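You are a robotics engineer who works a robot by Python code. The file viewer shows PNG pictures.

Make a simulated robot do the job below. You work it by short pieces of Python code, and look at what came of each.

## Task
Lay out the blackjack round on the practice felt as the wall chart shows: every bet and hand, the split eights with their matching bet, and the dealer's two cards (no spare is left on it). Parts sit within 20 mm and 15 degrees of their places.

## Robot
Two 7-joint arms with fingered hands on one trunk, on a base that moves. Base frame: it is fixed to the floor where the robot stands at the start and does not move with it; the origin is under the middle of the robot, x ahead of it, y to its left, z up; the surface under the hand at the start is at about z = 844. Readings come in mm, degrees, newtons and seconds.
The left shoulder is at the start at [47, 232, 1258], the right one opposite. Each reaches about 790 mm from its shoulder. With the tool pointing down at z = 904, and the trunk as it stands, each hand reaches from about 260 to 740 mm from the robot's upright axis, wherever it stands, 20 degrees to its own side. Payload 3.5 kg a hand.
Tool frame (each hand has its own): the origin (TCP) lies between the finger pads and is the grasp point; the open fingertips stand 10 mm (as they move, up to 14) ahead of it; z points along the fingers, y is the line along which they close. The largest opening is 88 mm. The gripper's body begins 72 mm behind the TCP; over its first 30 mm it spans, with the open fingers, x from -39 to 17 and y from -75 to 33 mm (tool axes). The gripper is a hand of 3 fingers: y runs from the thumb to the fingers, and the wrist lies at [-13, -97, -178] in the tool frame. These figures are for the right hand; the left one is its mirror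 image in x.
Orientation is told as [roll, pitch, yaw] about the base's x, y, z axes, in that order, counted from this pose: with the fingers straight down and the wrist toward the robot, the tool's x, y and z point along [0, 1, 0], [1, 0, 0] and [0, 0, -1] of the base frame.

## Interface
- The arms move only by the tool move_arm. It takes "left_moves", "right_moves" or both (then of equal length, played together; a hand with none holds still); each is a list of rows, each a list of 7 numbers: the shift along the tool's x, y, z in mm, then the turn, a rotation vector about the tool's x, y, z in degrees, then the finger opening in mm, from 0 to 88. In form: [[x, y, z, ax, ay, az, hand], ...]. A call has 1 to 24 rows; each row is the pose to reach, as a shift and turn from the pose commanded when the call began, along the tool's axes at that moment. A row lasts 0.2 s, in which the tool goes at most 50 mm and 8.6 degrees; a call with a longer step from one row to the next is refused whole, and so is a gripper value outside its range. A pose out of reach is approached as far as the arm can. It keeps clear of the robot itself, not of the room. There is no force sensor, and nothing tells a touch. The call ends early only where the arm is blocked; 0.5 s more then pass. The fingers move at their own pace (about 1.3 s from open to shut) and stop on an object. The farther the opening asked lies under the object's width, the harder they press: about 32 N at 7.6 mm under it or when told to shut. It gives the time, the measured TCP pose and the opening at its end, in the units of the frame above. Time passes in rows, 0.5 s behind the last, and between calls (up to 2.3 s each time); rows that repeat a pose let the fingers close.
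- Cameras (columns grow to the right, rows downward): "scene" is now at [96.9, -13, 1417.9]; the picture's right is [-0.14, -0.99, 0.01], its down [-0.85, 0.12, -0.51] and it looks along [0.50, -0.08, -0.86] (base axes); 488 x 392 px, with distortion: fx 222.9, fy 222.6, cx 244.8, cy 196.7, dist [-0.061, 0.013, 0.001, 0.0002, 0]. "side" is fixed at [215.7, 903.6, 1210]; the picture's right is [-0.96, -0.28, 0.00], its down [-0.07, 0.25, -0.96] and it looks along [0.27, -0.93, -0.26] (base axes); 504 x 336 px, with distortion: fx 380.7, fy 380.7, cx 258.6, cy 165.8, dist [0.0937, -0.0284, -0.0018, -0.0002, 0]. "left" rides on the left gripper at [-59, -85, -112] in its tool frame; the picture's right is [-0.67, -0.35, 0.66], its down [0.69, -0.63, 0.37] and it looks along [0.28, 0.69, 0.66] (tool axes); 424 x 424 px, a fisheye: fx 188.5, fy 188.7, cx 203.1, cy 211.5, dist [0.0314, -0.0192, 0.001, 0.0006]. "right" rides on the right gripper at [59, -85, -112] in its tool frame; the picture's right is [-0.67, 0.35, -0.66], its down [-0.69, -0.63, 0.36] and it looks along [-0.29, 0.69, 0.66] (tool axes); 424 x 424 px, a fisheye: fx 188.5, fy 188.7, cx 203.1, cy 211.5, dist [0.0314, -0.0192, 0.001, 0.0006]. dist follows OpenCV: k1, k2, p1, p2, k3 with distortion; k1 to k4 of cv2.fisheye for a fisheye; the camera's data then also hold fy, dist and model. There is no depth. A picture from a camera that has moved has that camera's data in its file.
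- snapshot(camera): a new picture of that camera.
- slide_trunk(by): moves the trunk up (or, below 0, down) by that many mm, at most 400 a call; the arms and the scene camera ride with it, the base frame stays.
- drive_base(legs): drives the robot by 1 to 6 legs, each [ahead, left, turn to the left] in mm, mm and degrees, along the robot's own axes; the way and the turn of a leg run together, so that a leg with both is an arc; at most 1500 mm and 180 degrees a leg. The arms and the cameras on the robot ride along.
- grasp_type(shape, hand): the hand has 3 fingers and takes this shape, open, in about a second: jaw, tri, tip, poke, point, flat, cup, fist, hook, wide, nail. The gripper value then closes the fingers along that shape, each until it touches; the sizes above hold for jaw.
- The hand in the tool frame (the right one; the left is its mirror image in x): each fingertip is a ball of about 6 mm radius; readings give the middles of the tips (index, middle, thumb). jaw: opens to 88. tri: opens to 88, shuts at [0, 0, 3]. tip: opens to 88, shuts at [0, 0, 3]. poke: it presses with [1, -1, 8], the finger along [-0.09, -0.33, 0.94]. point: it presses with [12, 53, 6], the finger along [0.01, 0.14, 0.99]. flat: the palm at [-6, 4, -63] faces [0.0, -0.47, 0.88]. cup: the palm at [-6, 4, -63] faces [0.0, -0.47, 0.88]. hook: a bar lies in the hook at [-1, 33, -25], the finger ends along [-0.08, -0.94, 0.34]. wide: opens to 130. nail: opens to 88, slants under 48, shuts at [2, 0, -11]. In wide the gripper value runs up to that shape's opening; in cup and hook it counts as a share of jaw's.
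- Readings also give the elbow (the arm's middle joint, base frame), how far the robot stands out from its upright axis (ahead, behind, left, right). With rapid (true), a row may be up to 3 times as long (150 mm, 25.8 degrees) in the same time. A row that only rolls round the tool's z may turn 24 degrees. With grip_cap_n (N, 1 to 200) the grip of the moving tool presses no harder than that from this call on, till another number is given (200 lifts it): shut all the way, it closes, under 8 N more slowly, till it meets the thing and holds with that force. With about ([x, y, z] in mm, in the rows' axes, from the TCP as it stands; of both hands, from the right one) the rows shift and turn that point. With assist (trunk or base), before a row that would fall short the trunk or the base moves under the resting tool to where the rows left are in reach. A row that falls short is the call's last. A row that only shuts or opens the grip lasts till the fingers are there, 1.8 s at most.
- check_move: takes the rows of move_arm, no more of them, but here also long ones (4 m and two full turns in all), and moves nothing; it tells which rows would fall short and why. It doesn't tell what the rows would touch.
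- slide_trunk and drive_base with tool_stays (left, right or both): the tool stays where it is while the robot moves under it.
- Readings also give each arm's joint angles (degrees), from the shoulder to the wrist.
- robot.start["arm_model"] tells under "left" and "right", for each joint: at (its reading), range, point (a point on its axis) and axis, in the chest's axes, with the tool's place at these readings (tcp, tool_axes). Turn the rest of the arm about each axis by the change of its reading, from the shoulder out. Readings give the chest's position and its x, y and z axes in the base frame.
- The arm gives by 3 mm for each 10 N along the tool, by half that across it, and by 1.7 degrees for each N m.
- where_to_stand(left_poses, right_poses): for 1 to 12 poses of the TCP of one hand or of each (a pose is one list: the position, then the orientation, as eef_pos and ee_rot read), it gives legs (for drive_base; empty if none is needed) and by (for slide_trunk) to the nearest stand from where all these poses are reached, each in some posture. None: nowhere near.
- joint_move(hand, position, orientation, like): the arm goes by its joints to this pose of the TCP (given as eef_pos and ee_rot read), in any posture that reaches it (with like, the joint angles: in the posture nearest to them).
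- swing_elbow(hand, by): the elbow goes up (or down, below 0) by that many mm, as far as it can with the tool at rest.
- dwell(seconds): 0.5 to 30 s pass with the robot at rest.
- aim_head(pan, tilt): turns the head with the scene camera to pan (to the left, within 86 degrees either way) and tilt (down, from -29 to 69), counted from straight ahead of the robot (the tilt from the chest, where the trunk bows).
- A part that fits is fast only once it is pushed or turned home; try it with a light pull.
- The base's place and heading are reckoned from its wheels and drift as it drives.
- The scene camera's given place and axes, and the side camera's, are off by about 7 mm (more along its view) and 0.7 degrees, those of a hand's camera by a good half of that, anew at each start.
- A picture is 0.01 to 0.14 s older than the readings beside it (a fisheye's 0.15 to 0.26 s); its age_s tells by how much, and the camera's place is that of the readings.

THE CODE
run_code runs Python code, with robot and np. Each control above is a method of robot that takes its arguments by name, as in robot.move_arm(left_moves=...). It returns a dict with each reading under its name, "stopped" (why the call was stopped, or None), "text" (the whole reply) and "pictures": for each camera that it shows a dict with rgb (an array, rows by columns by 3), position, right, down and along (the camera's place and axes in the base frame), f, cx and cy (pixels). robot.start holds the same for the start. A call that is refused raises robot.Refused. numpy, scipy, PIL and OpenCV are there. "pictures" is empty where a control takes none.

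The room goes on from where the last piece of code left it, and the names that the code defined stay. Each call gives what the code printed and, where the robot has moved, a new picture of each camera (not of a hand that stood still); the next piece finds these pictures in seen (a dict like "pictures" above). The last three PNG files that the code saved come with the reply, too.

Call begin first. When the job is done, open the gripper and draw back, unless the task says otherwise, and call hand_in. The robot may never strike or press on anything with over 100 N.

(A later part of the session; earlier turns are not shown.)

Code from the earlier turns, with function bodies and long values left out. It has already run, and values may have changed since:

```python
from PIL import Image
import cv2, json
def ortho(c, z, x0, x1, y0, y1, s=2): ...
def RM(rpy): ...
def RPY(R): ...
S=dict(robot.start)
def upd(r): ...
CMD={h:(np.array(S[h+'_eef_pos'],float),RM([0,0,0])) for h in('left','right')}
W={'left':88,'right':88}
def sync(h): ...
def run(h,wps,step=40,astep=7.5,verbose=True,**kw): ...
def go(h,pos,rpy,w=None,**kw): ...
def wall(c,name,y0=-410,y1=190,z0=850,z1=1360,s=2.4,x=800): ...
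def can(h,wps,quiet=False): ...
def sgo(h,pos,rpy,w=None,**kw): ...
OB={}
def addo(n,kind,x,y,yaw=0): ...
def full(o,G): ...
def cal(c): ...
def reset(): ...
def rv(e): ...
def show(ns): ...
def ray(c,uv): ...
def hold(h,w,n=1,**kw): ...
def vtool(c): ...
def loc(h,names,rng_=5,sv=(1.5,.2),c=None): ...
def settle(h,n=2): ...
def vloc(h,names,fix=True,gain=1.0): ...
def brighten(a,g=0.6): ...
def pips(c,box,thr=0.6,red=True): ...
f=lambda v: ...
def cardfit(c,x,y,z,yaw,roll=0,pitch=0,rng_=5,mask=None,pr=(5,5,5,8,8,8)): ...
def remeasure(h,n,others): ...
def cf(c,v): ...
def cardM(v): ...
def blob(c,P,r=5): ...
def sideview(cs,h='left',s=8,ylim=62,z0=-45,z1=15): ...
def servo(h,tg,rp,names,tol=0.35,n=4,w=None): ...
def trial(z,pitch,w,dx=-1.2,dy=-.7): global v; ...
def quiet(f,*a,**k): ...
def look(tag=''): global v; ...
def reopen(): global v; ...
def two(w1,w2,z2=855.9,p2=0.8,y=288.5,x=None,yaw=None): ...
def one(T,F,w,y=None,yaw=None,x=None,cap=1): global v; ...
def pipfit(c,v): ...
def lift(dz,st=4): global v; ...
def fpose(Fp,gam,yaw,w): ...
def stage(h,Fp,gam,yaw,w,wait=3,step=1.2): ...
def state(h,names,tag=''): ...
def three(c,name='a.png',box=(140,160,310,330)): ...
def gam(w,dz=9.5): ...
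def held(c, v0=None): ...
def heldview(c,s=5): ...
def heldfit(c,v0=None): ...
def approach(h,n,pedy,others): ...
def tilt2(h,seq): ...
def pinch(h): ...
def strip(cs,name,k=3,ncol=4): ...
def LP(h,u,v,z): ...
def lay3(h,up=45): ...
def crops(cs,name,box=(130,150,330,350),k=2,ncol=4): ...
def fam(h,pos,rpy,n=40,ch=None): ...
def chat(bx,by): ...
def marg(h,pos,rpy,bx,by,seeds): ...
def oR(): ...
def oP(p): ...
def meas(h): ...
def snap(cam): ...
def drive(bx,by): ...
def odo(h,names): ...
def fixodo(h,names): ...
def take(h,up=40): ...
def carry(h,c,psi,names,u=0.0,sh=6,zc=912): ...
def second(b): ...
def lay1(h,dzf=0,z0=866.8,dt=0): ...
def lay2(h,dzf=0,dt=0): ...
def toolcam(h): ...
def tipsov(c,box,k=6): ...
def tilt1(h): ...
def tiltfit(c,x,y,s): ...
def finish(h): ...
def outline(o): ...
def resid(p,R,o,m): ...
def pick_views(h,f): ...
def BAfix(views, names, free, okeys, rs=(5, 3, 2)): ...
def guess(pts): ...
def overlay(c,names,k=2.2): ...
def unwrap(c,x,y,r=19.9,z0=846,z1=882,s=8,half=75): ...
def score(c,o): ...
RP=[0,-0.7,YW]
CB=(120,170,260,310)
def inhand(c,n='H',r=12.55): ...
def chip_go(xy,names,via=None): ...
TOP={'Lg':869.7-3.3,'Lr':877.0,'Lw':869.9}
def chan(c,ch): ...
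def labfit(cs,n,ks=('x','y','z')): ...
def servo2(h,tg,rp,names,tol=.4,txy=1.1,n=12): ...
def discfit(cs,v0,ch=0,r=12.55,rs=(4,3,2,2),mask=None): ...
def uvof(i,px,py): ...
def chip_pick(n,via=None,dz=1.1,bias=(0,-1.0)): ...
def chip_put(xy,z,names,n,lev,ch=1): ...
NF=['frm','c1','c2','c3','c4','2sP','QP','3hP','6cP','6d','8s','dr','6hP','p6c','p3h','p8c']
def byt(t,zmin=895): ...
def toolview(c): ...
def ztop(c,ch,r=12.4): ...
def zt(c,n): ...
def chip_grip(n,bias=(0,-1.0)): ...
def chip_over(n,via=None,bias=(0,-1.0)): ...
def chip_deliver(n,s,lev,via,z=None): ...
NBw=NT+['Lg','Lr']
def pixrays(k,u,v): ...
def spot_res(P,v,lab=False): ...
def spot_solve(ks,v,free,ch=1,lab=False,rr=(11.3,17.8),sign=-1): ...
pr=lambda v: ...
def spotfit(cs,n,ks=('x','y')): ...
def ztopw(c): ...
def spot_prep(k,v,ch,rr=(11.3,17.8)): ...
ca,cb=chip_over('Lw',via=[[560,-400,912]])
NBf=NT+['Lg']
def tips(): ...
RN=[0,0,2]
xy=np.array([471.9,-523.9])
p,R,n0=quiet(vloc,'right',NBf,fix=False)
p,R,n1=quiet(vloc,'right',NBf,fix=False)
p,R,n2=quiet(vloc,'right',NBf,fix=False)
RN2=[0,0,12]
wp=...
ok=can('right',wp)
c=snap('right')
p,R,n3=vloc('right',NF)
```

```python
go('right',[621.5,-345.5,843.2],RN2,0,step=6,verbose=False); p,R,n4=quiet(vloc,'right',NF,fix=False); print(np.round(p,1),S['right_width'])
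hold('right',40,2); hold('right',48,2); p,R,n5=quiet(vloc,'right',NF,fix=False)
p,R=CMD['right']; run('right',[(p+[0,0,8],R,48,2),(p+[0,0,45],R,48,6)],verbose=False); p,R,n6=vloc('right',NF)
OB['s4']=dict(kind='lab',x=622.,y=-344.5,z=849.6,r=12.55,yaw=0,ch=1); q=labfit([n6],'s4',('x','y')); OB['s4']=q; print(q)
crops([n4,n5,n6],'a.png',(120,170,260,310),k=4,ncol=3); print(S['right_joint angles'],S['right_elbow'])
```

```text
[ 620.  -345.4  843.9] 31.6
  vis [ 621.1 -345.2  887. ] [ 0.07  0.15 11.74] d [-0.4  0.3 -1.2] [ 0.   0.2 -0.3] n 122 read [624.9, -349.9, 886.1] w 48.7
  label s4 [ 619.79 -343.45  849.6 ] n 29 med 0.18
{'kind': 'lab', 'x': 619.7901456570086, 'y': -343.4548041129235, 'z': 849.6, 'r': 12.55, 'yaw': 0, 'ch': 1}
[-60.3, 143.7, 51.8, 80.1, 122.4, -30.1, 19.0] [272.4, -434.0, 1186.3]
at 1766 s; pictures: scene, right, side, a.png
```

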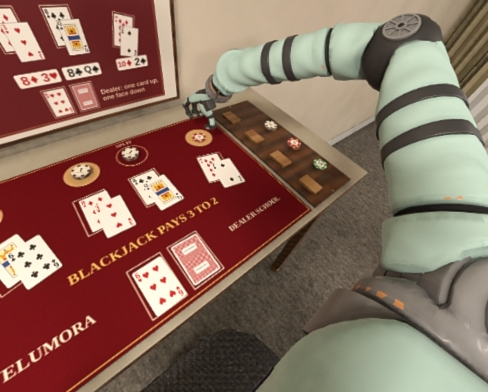

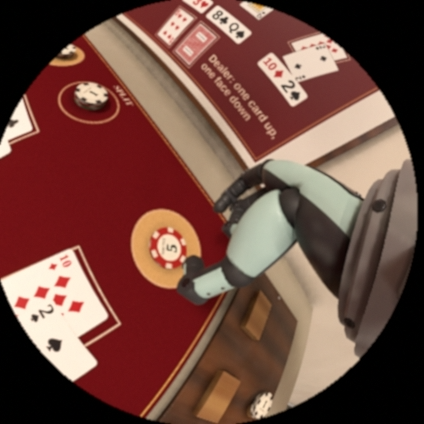

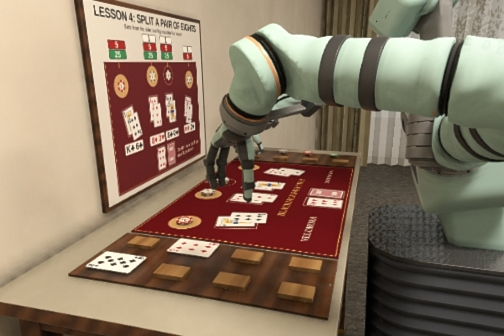

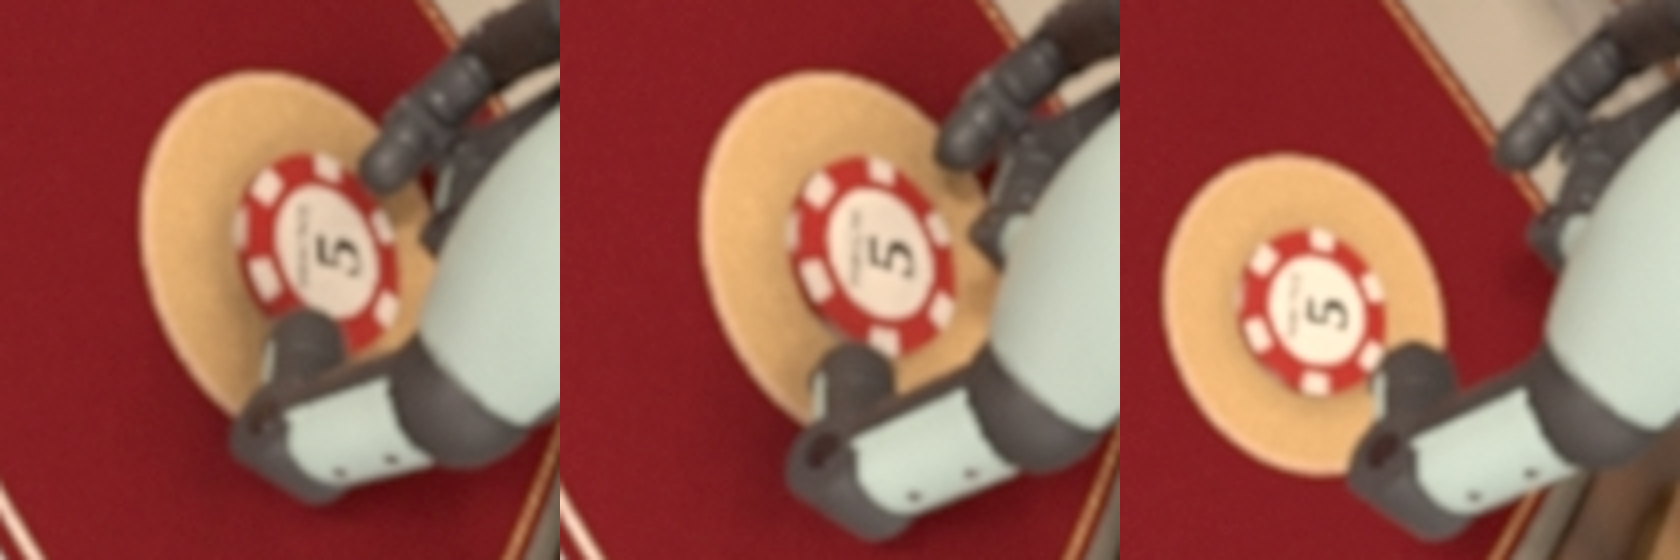

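```python
p,R=CMD['right']; go('right',[p[0],p[1],915],RN2,48,step=12,verbose=False)
assert sgo('right',[530,-440,920],[0,0,8],48,step=25,verbose=False) is not None
upd(robot.grasp_type(shape='tri',hand='right')); sync('right'); W['right']=88
hold('right',52,3,grip_cap_n=2.5); print(S['right_fingertips'])
assert sgo('right',[520,-500,915],RP,52,step=20,verbose=False) is not None
vloc('right',NBw)
ca,cb=chip_over('Lw'); spotfit([ca,cb],'Lw',('x','y','z')); print(S['right_joint angles'],TOP)
crops([ca,cb],'a.png',CB,k=5,ncol=2)
```

```text
q [-44.6, 119.0, 43.0, 95.9, 116.3, -38.7, 18.7] elbow [163.6, -504.6, 1186.2]
[[7.6, 32.4, 2.6], [-6.9, 32.3, 3.1], [0.1, -32.2, 3.4]]
   q [-55.0, 116.6, 48.0, 80.7, 154.1, -47.2, -32.7] elbow [157.5, -515.0, 1176.9]
  vis [ 515.7 -501.2  916.1] [-0.38 -0.57 24.6 ] d [-4.3 -1.2  1.1] [-0.4 -0.  -0.4] n 177 read [517.3, -508.1, 915.0] w 52.6
right hand would fall short: row 1 (row 1: joint 1, 5 at its end (1 is at the shoulder); short by 42.0 mm and 0.0 degrees; another posture of the arm reaches the last pose; with assist the robot looks for a place from which the rows are in reach)
Traceback (most recent call last):
  File "code209", line 7, in <module>
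    ca,cb=chip_over('Lw'); spotfit([ca,cb],'Lw',('x','y','z')); print(S['right_joint angles'],TOP)
          ~~~~~~~~~^^^^^^
  File "code181", line 27, in chip_over
    if sgo('right',q,RP,52,step=30,verbose=False) is None: raise RuntimeError('reach')
                                                           ^^^^^^^^^^^^^^^^^^^^^^^^^^^
RuntimeError: reach
at 1772 s; pictures: scene, right, side
```

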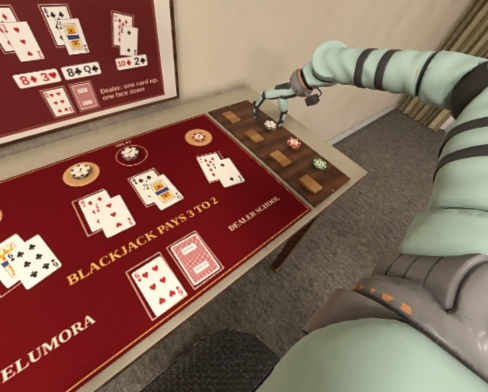

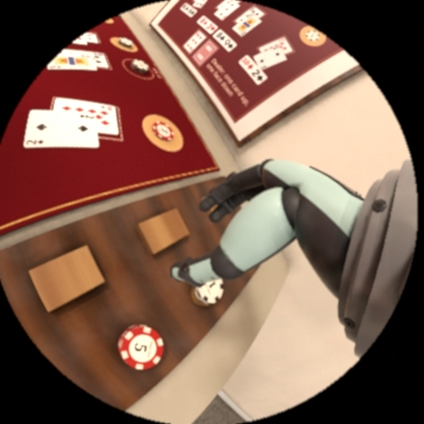

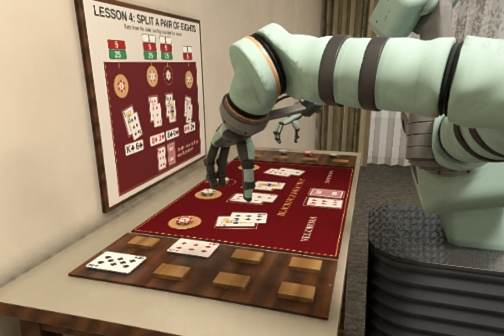

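```python
r=upd(robot.swing_elbow(hand='right',by=-100)); print(r['stopped'],S['right_joint angles'],S['right_elbow'],S['right_eef_pos'])
vloc('right',NBw); o=OB['Lw']
print(can('right',[([o['x'],o['y'],908],RM(RP)),([o['x'],o['y'],862],RM(RP))]))
```

```text
None [-55.1, 116.7, 48.0, 80.8, 154.0, -46.9, -32.6] [157.6, -513.9, 1177.0] [517.3, -508.0, 915.1]
  vis [ 515.8 -501.2  915.8] [-0.37 -0.55 24.58] d [ 0.1  0.  -0.3] [ 0.  0. -0.] n 177 read [517.3, -508.0, 915.1] w 52.6
right hand would fall short: row 1, 2 (row 1: joint 1, 5 at its end (1 is at the shoulder); short by 41.0 mm and 0.0 degrees; another posture of the arm reaches the last pose; with assist the robot looks for a place from which the rows are in reach)
False
at 1774 s; pictures: scene, side
```

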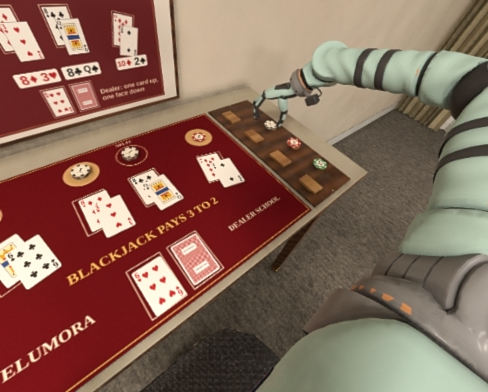

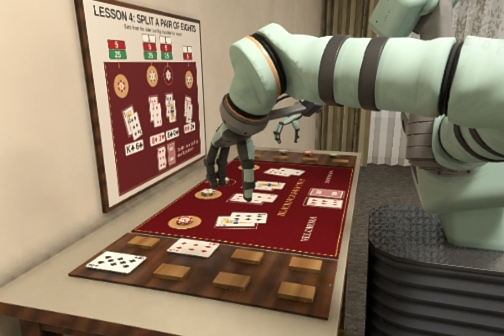

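```python
for pos,rp in (([500,-500,930],[0,0,10]),([460,-530,930],[0,0,5]),([430,-560,925],[0,0,10])):
    if sgo('right',pos,rp,52,step=20,verbose=False) is None: break
r=upd(robot.swing_elbow(hand='right',by=-80)); print(r['stopped'],S['right_joint angles'],S['right_elbow'],S['right_eef_pos'])
print(can('right',[([447,-563,920],RM(RP)),([o['x'],o['y'],908],RM(RP)),([o['x'],o['y'],862],RM(RP))]))
```

```text
q [-46.5, 109.2, 47.7, 91.5, 126.9, -46.6, 1.7] elbow [125.2, -527.8, 1165.8]
   q [-42.3, 98.4, 48.3, 96.0, 119.0, -53.4, 8.6] elbow [79.0, -536.3, 1138.3]
   q [-39.8, 92.6, 47.7, 92.4, 126.7, -59.7, -5.0] elbow [58.1, -540.3, 1117.3]
None [-14.0, 80.9, 39.1, 93.9, 117.1, -79.3, 5.8] [60.0, -546.0, 1041.9] [431.1, -567.5, 924.0]
True
at 1778 s; pictures: scene, right, side
```

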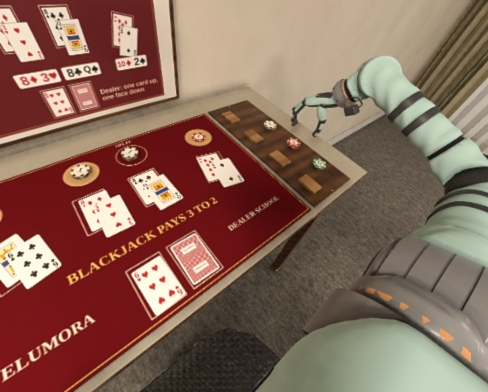

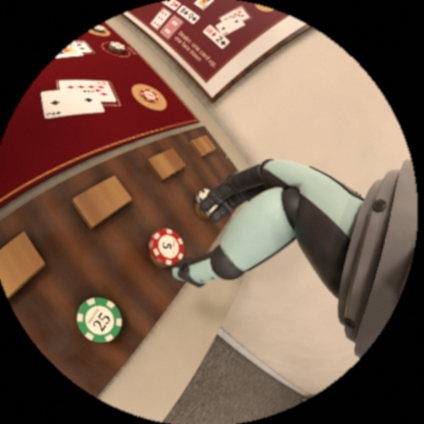

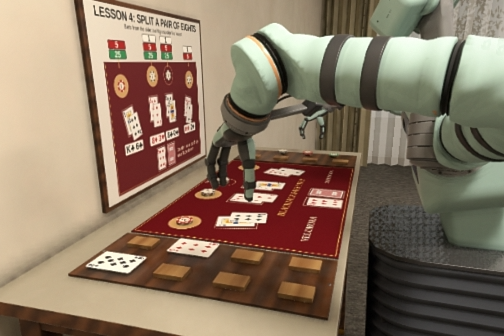

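```python
ca,cb=chip_over('Lw',via=[[447,-563,920]]); spotfit([ca,cb],'Lw',('x','y','z')); print(S['right_joint angles'],TOP)
print(can('right',[([o['x'],o['y'],908],RM(RP)),([570,-420,908],RM(RP)),([620,-343.5,905],RM(RP)),([620,-343.5,853],RM(RP))]))
crops([ca,cb],'a.png',CB,k=5,ncol=2)
```

```text
q [-2.3, 82.7, 28.7, 83.3, 129.2, -85.3, -13.0] elbow [90.9, -545.2, 1044.1]
   q [39.0, 77.7, -3.7, 61.6, 122.3, -89.0, -15.8] elbow [202.3, -520.6, 1029.7]
  spots Lw [ 548.62 -561.83  864.  ] ph 22.7 rms 6.3 amp -197
  spots Lw [ 548.8  -561.84  863.77] ph 22.7 rms 6.2 amp -196
[35.9, 74.7, -3.1, 61.8, 118.7, -84.2, -19.0] {'Lg': 859.8000000000001, 'Lr': 863.6000000000001, 'Lw': 864.0}
True
at 1785 s; pictures: scene, right, side, a.png
```

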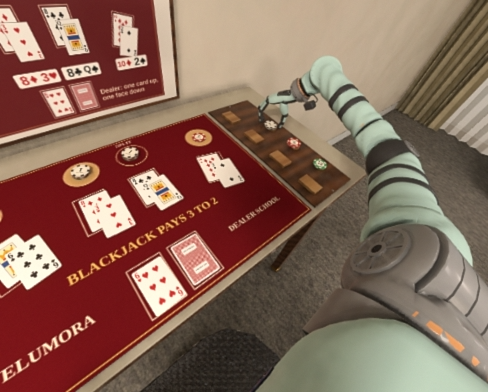

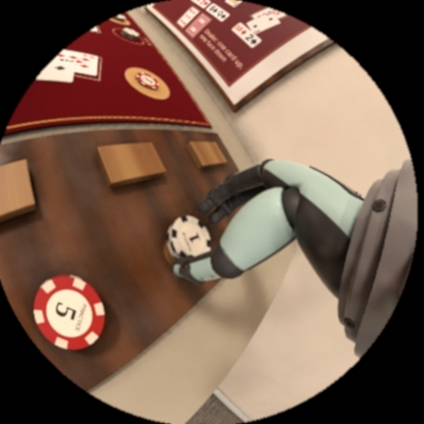

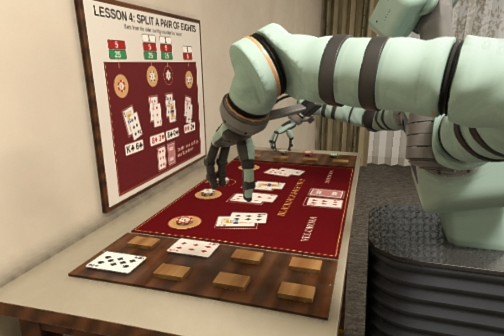

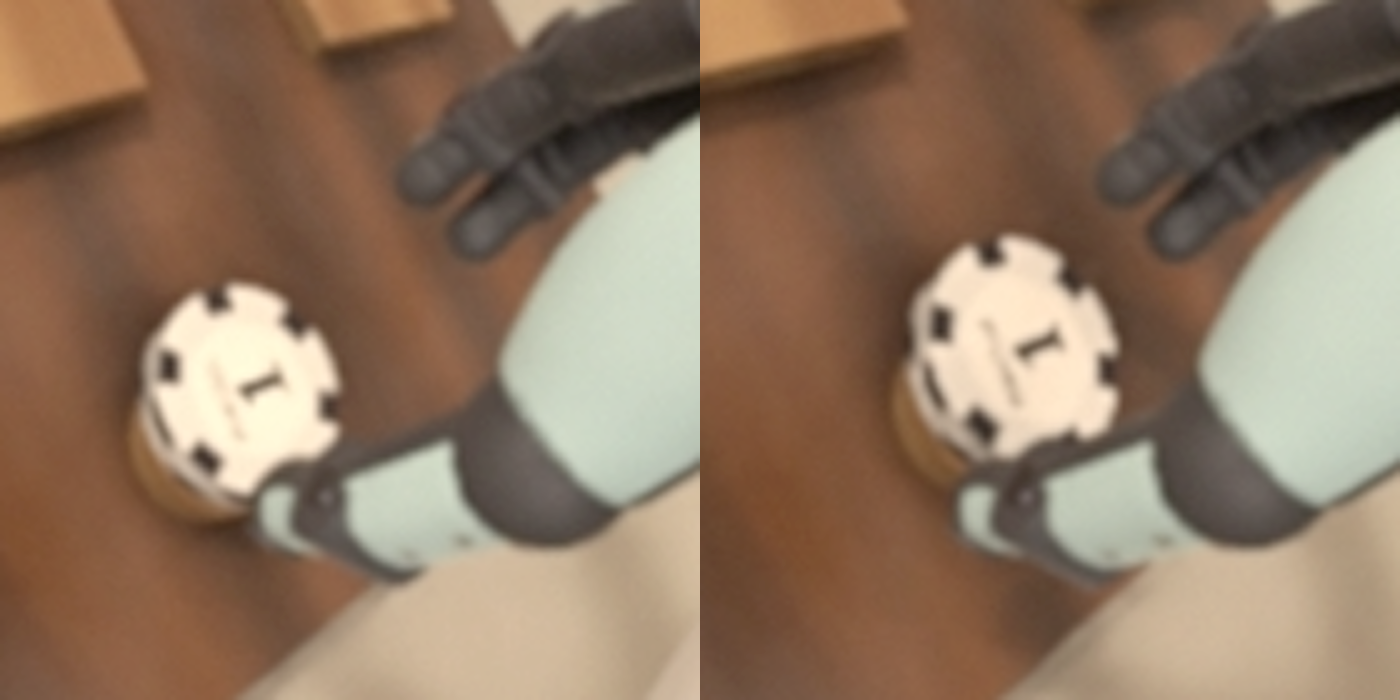

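```python
c3w=chip_grip('Lw'); print(TOP,S['right_width'])
```

```text
servo ok 2 [-0.   0.2 -0.2]
 w 35.2 rpy [ 0.2 -0.9 24.9] finger [ 570.4 -552.4  860.4] thumb [ 527.6 -572.3  859.6] n 149
   spots in hand x 0.42 rms 10.1 amp -176
  ztop at closing -0.21 -> top 863.18
 w 35.6 rpy [ 0.2 -0.9 24.9] finger [ 571.  -552.5  863.5] thumb [ 527.8 -572.5  862.7] n 151
   spots in hand x 0.75 rms 9.1 amp -165
  ztop at 3 mm -0.61
 w 35.6 rpy [ 0.2 -0.7 24.9] finger [ 570.9 -552.   897.2] thumb [ 527.7 -572.1  896.6] n 166
   spots in hand x 0.74 rms 9.1 amp -166
  ztop lifted -0.64
{'Lg': 859.8000000000001, 'Lr': 863.6000000000001, 'Lw': 860.7} 35.6
at 1795 s; pictures: scene, right, side, m.png
```

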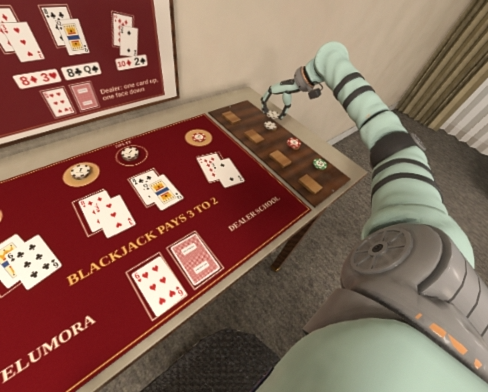

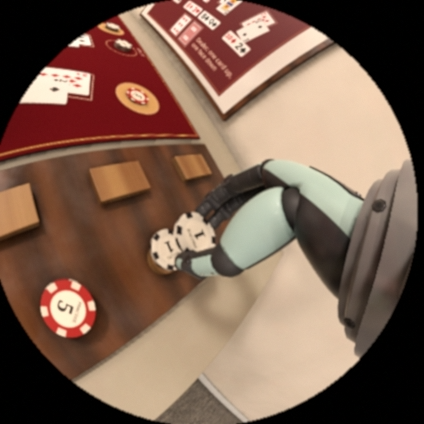

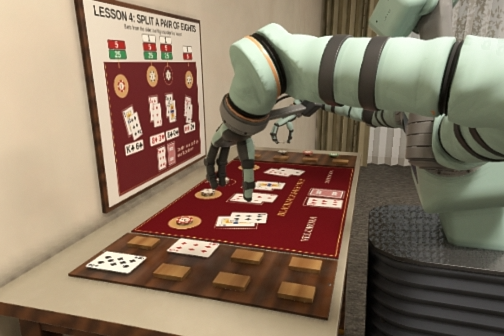

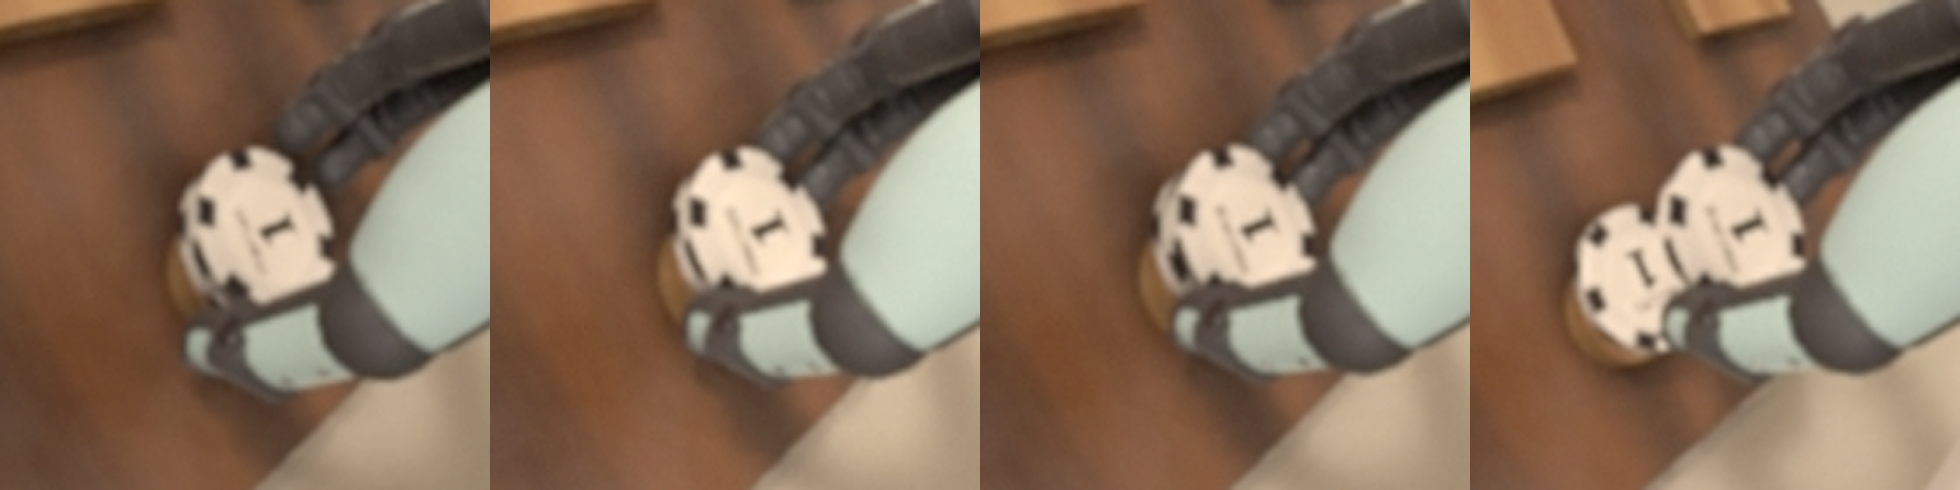

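```python
chip_deliver('Lw','s4',1,via=[[570,-420,908]])
```

```text
q [40.5, 77.0, -11.6, 88.6, 109.1, -79.2, 10.1] elbow [206.2, -514.9, 1024.5]
   q [55.2, 66.9, -22.6, 86.7, 99.5, -81.9, 20.7] elbow [271.9, -481.1, 1012.2]
  vis [ 619.  -343.7  906.9] [ 0.22 -0.8  25.25] d [-0.8 -0.2  1.9] [0.2 0.  0.3] n 137 read [622.5, -348.1, 907.0] w 35.5
   spots in hand x 0.05 rms 7.4 amp -188
  ztop on arrival -0.17
  servo ok 2 [0.6 0.2 0. ]
  release at [ 618.5 -344.3  854.3]
 w 47.9 rpy [ 0.3 -0.7 24.9] finger [ 645.8 -331.7  851.8] thumb [ 591.4 -356.9  851.1] n 91
  spots s4n [ 619.21 -343.68  852.9 ] ph 23.7 rms 5.2 amp -181
  offset on lower chip -0.6 -0.2
at 1809 s; pictures: scene, right, side, a.png
```

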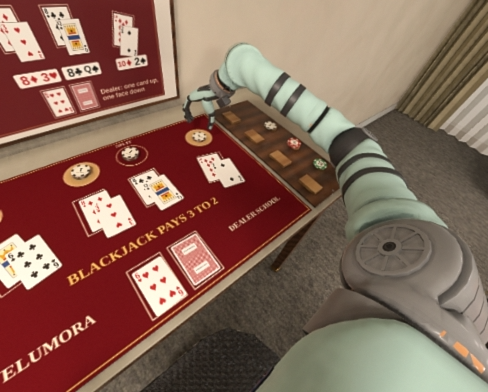

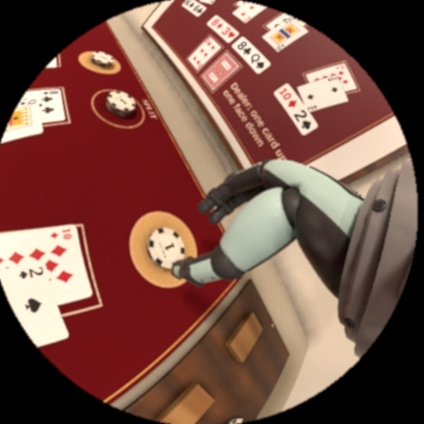

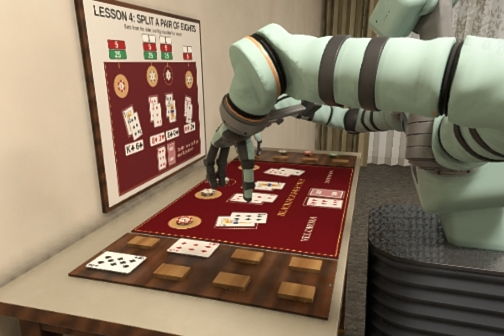

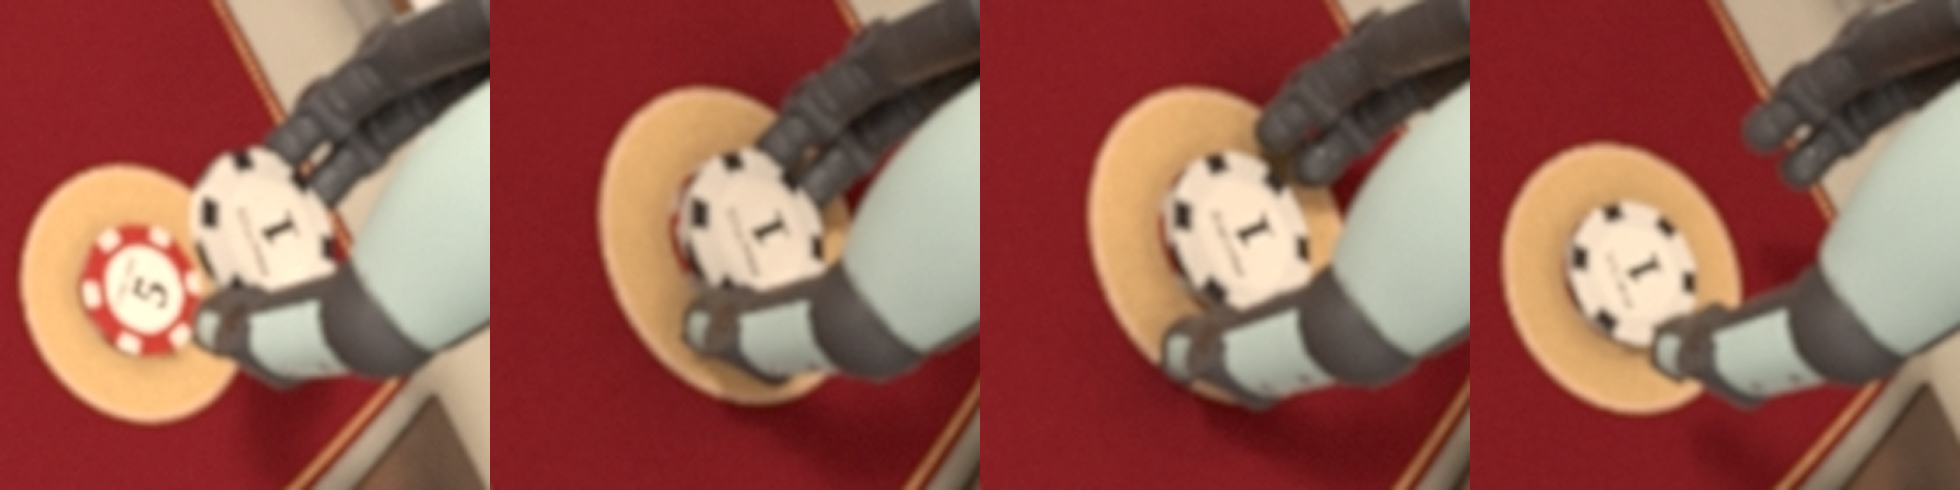

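```python
p,R=CMD['right']; go('right',[p[0],p[1],930],RP,48,step=12,verbose=False)
for pos,rp in (([540,-370,970],RP),([430,-430,1020],[0,0,15])):
    print(sgo('right',pos,rp,88,step=25,verbose=False) is not None)
cr=snap('right')
upd(robot.aim_head(pan=-8,tilt=40)); s1=snap('scene')
upd(robot.aim_head(pan=-5,tilt=10)); s2=snap('scene')
Image.fromarray(cv2.resize(s2['rgb'],None,fx=3,fy=3,interpolation=cv2.INTER_CUBIC)).save('a.png')
Image.fromarray(brighten(ortho(s1,847,230,740,-640,440,s=1.5),.85)).save('b.png')
```

```text
q [43.7, 84.8, -11.7, 102.6, 112.6, -82.1, 25.9] elbow [200.6, -526.6, 1062.3]
True
   q [-2.8, 87.0, 42.5, 114.0, 121.6, -94.5, 36.7] elbow [95.0, -545.0, 1073.4]
True
(c, name, y0=-410, y1=190, z0=850, z1=1360, s=2.4, x=800)
at 1816 s; pictures: scene, right, side, a.png, b.png
```

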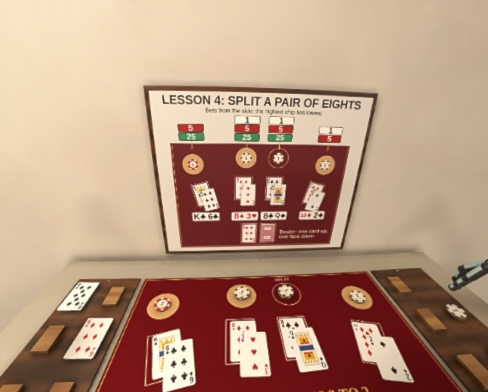

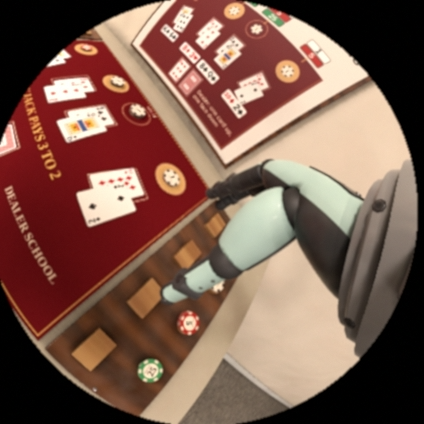

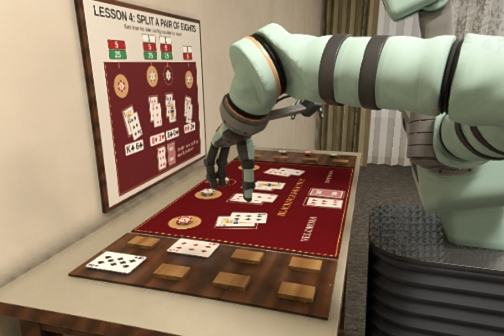

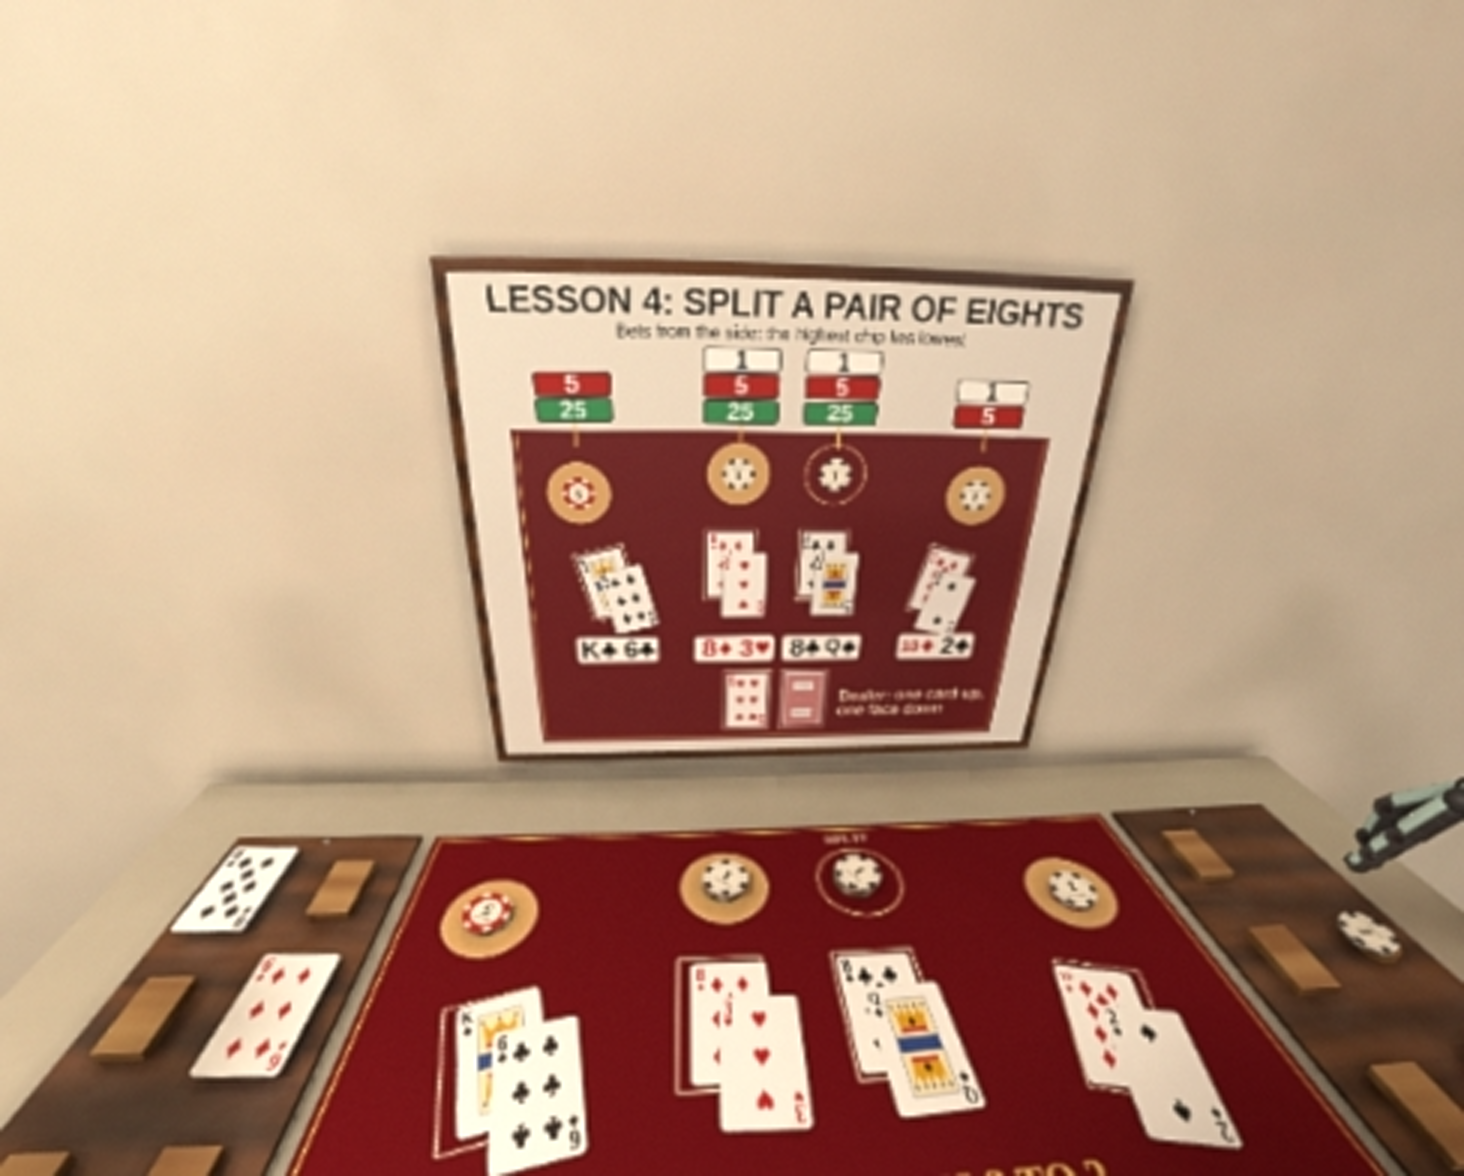

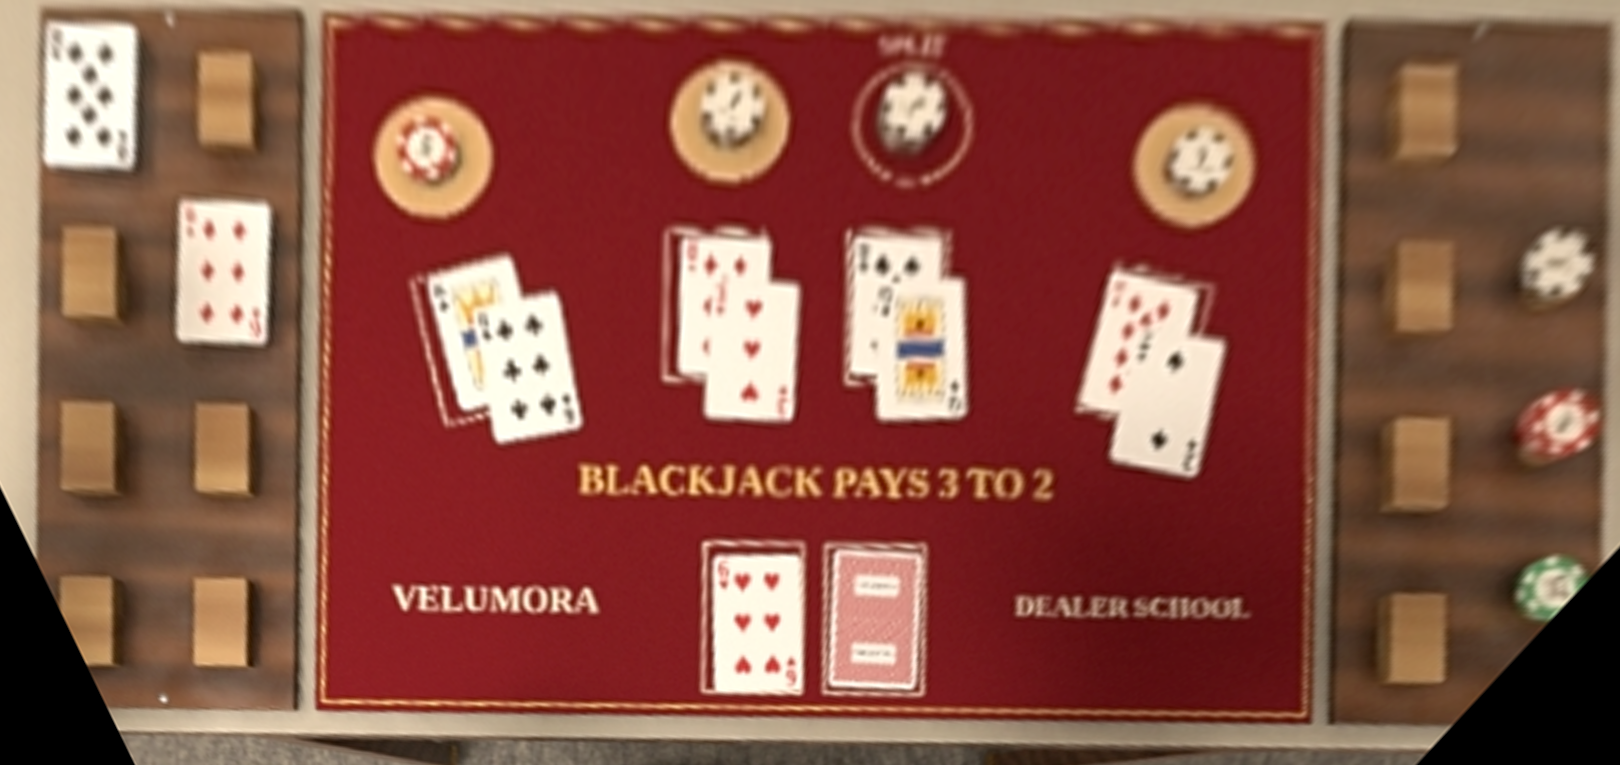

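```python
ch=wall(s2,'m.png'); fe=ortho(s1,847,230,740,-470,280,s=2)
def blobs(im,minA):
    r,g,b=[im[...,i].astype(int) for i in range(3)]
    m=((r>170)&(g>115)).astype(np.uint8); m=cv2.morphologyEx(m,cv2.MORPH_CLOSE,np.ones((5,5),np.uint8))
    out=[]
    for c in cv2.findContours(m,cv2.RETR_LIST,cv2.CHAIN_APPROX_NONE)[0]:
        A=cv2.contourArea(c)
        if A>minA and 4*np.pi*A/cv2.arcLength(c,True)**2>.78:
            (x,y),(a,b),_=cv2.fitEllipse(c); out.append((round(x,1),round(y,1),round(a),round(b)))
    return sorted(out)
print(blobs(ch,4000)); print(blobs(fe,8000))
Image.fromarray(fe).save('a.png')
```

```text
[(264.0, 469.5, 130, 130), (600.6, 429.4, 130, 131), (1132.3, 476.2, 128, 130)]
[(257.3, 209.7, 153, 154), (652.3, 162.5, 152, 153), (1271.6, 220.6, 151, 152)]
at 1816 s; pictures: m.png, a.png
```

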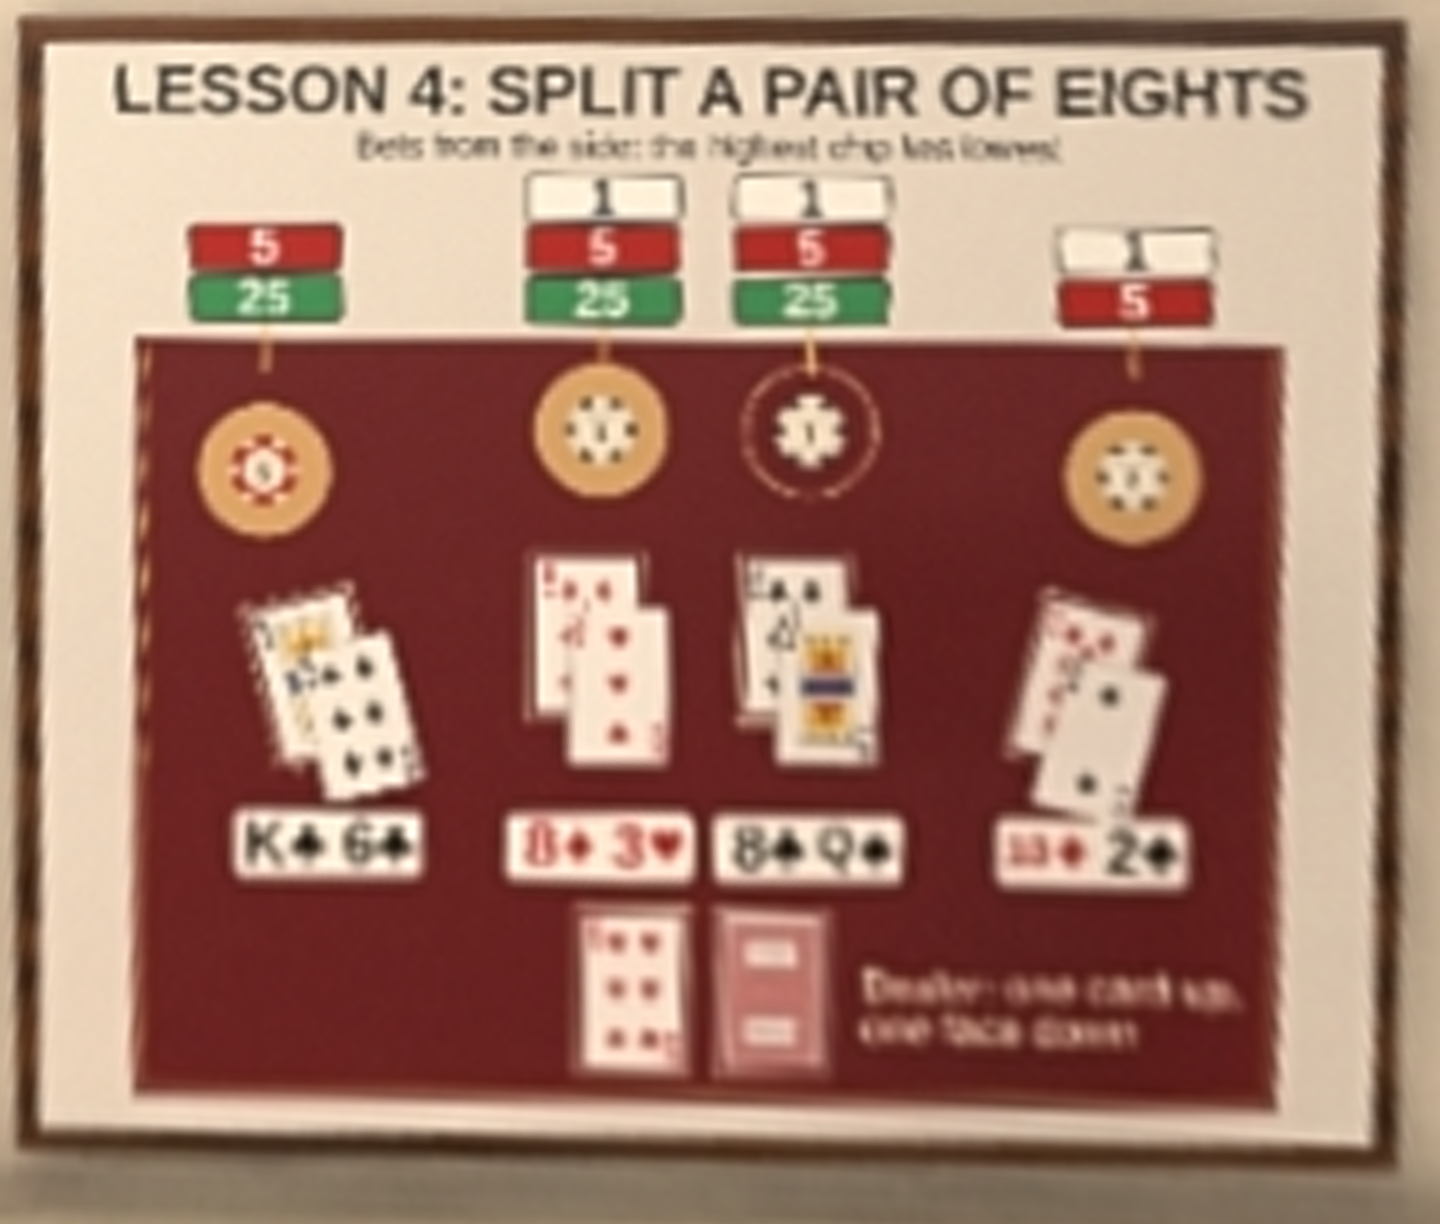

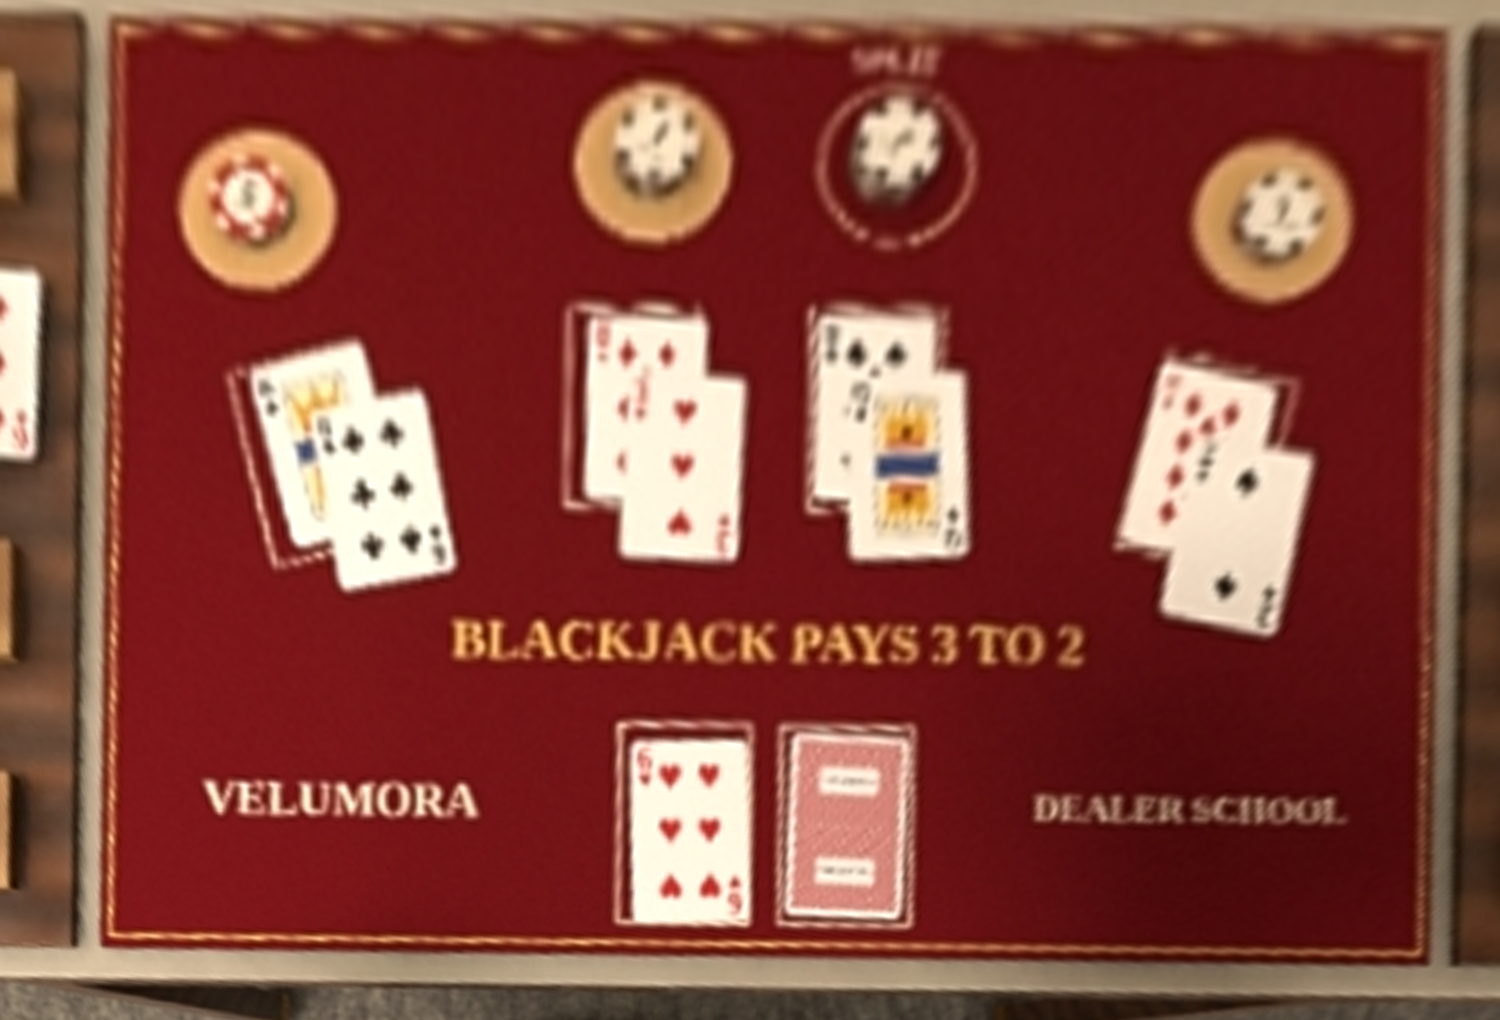

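```python
A=np.float32([[264,469.5],[600.6,429.4],[1132.3,476.2],[772,991]]); B=np.float32([[257.3,209.7],[652.3,162.5],[1271.6,220.6],[846,825]])
M,_=cv2.estimateAffine2D(A,B,method=cv2.LMEDS); M=np.linalg.lstsq(np.c_[A,np.ones(4)],B,rcond=None)[0].T
print(M, np.round(np.c_[A,np.ones(4)]@M.T-B,1))
cw=cv2.warpAffine(ch,M,(fe.shape[1],fe.shape[0])); m=(cv2.GaussianBlur(cw[...,2],(0,0),2)>120).astype(np.uint8)
ov=fe.copy(); cv2.drawContours(ov,[c for c in cv2.findContours(m,cv2.RETR_LIST,cv2.CHAIN_APPROX_NONE)[0] if cv2.contourArea(c)>3000],-1,(0,255,255),2)
cv2.line(ov,(30,990),(70,990),(0,255,0),4); cv2.putText(ov,'20 mm',(80,996),0,.7,(0,255,0),2)
Image.fromarray(ov).save('a.png')
sync('left'); W['left']=64; hold('left',88,4)
upd(robot.aim_head(pan=-8,tilt=38)); upd(robot.dwell(seconds=3))
print(S['left_eef_pos'],S['left_width'],S['right_eef_pos'],S['right_width'])
```

```text
[[   1.16801046   -0.01013885  -45.72867902]
 [   0.00364781    1.1773451  -344.50416754]] [[ 0.6 -0.5]
 [-0.9  0.7]
 [ 0.4 -0.3]
 [-0.1  0.1]]
[409.6, 397.8, 1028.4] 88.1 [432.7, -431.7, 1020.3] 83.3
at 1821 s; pictures: scene, left, side, a.png
```

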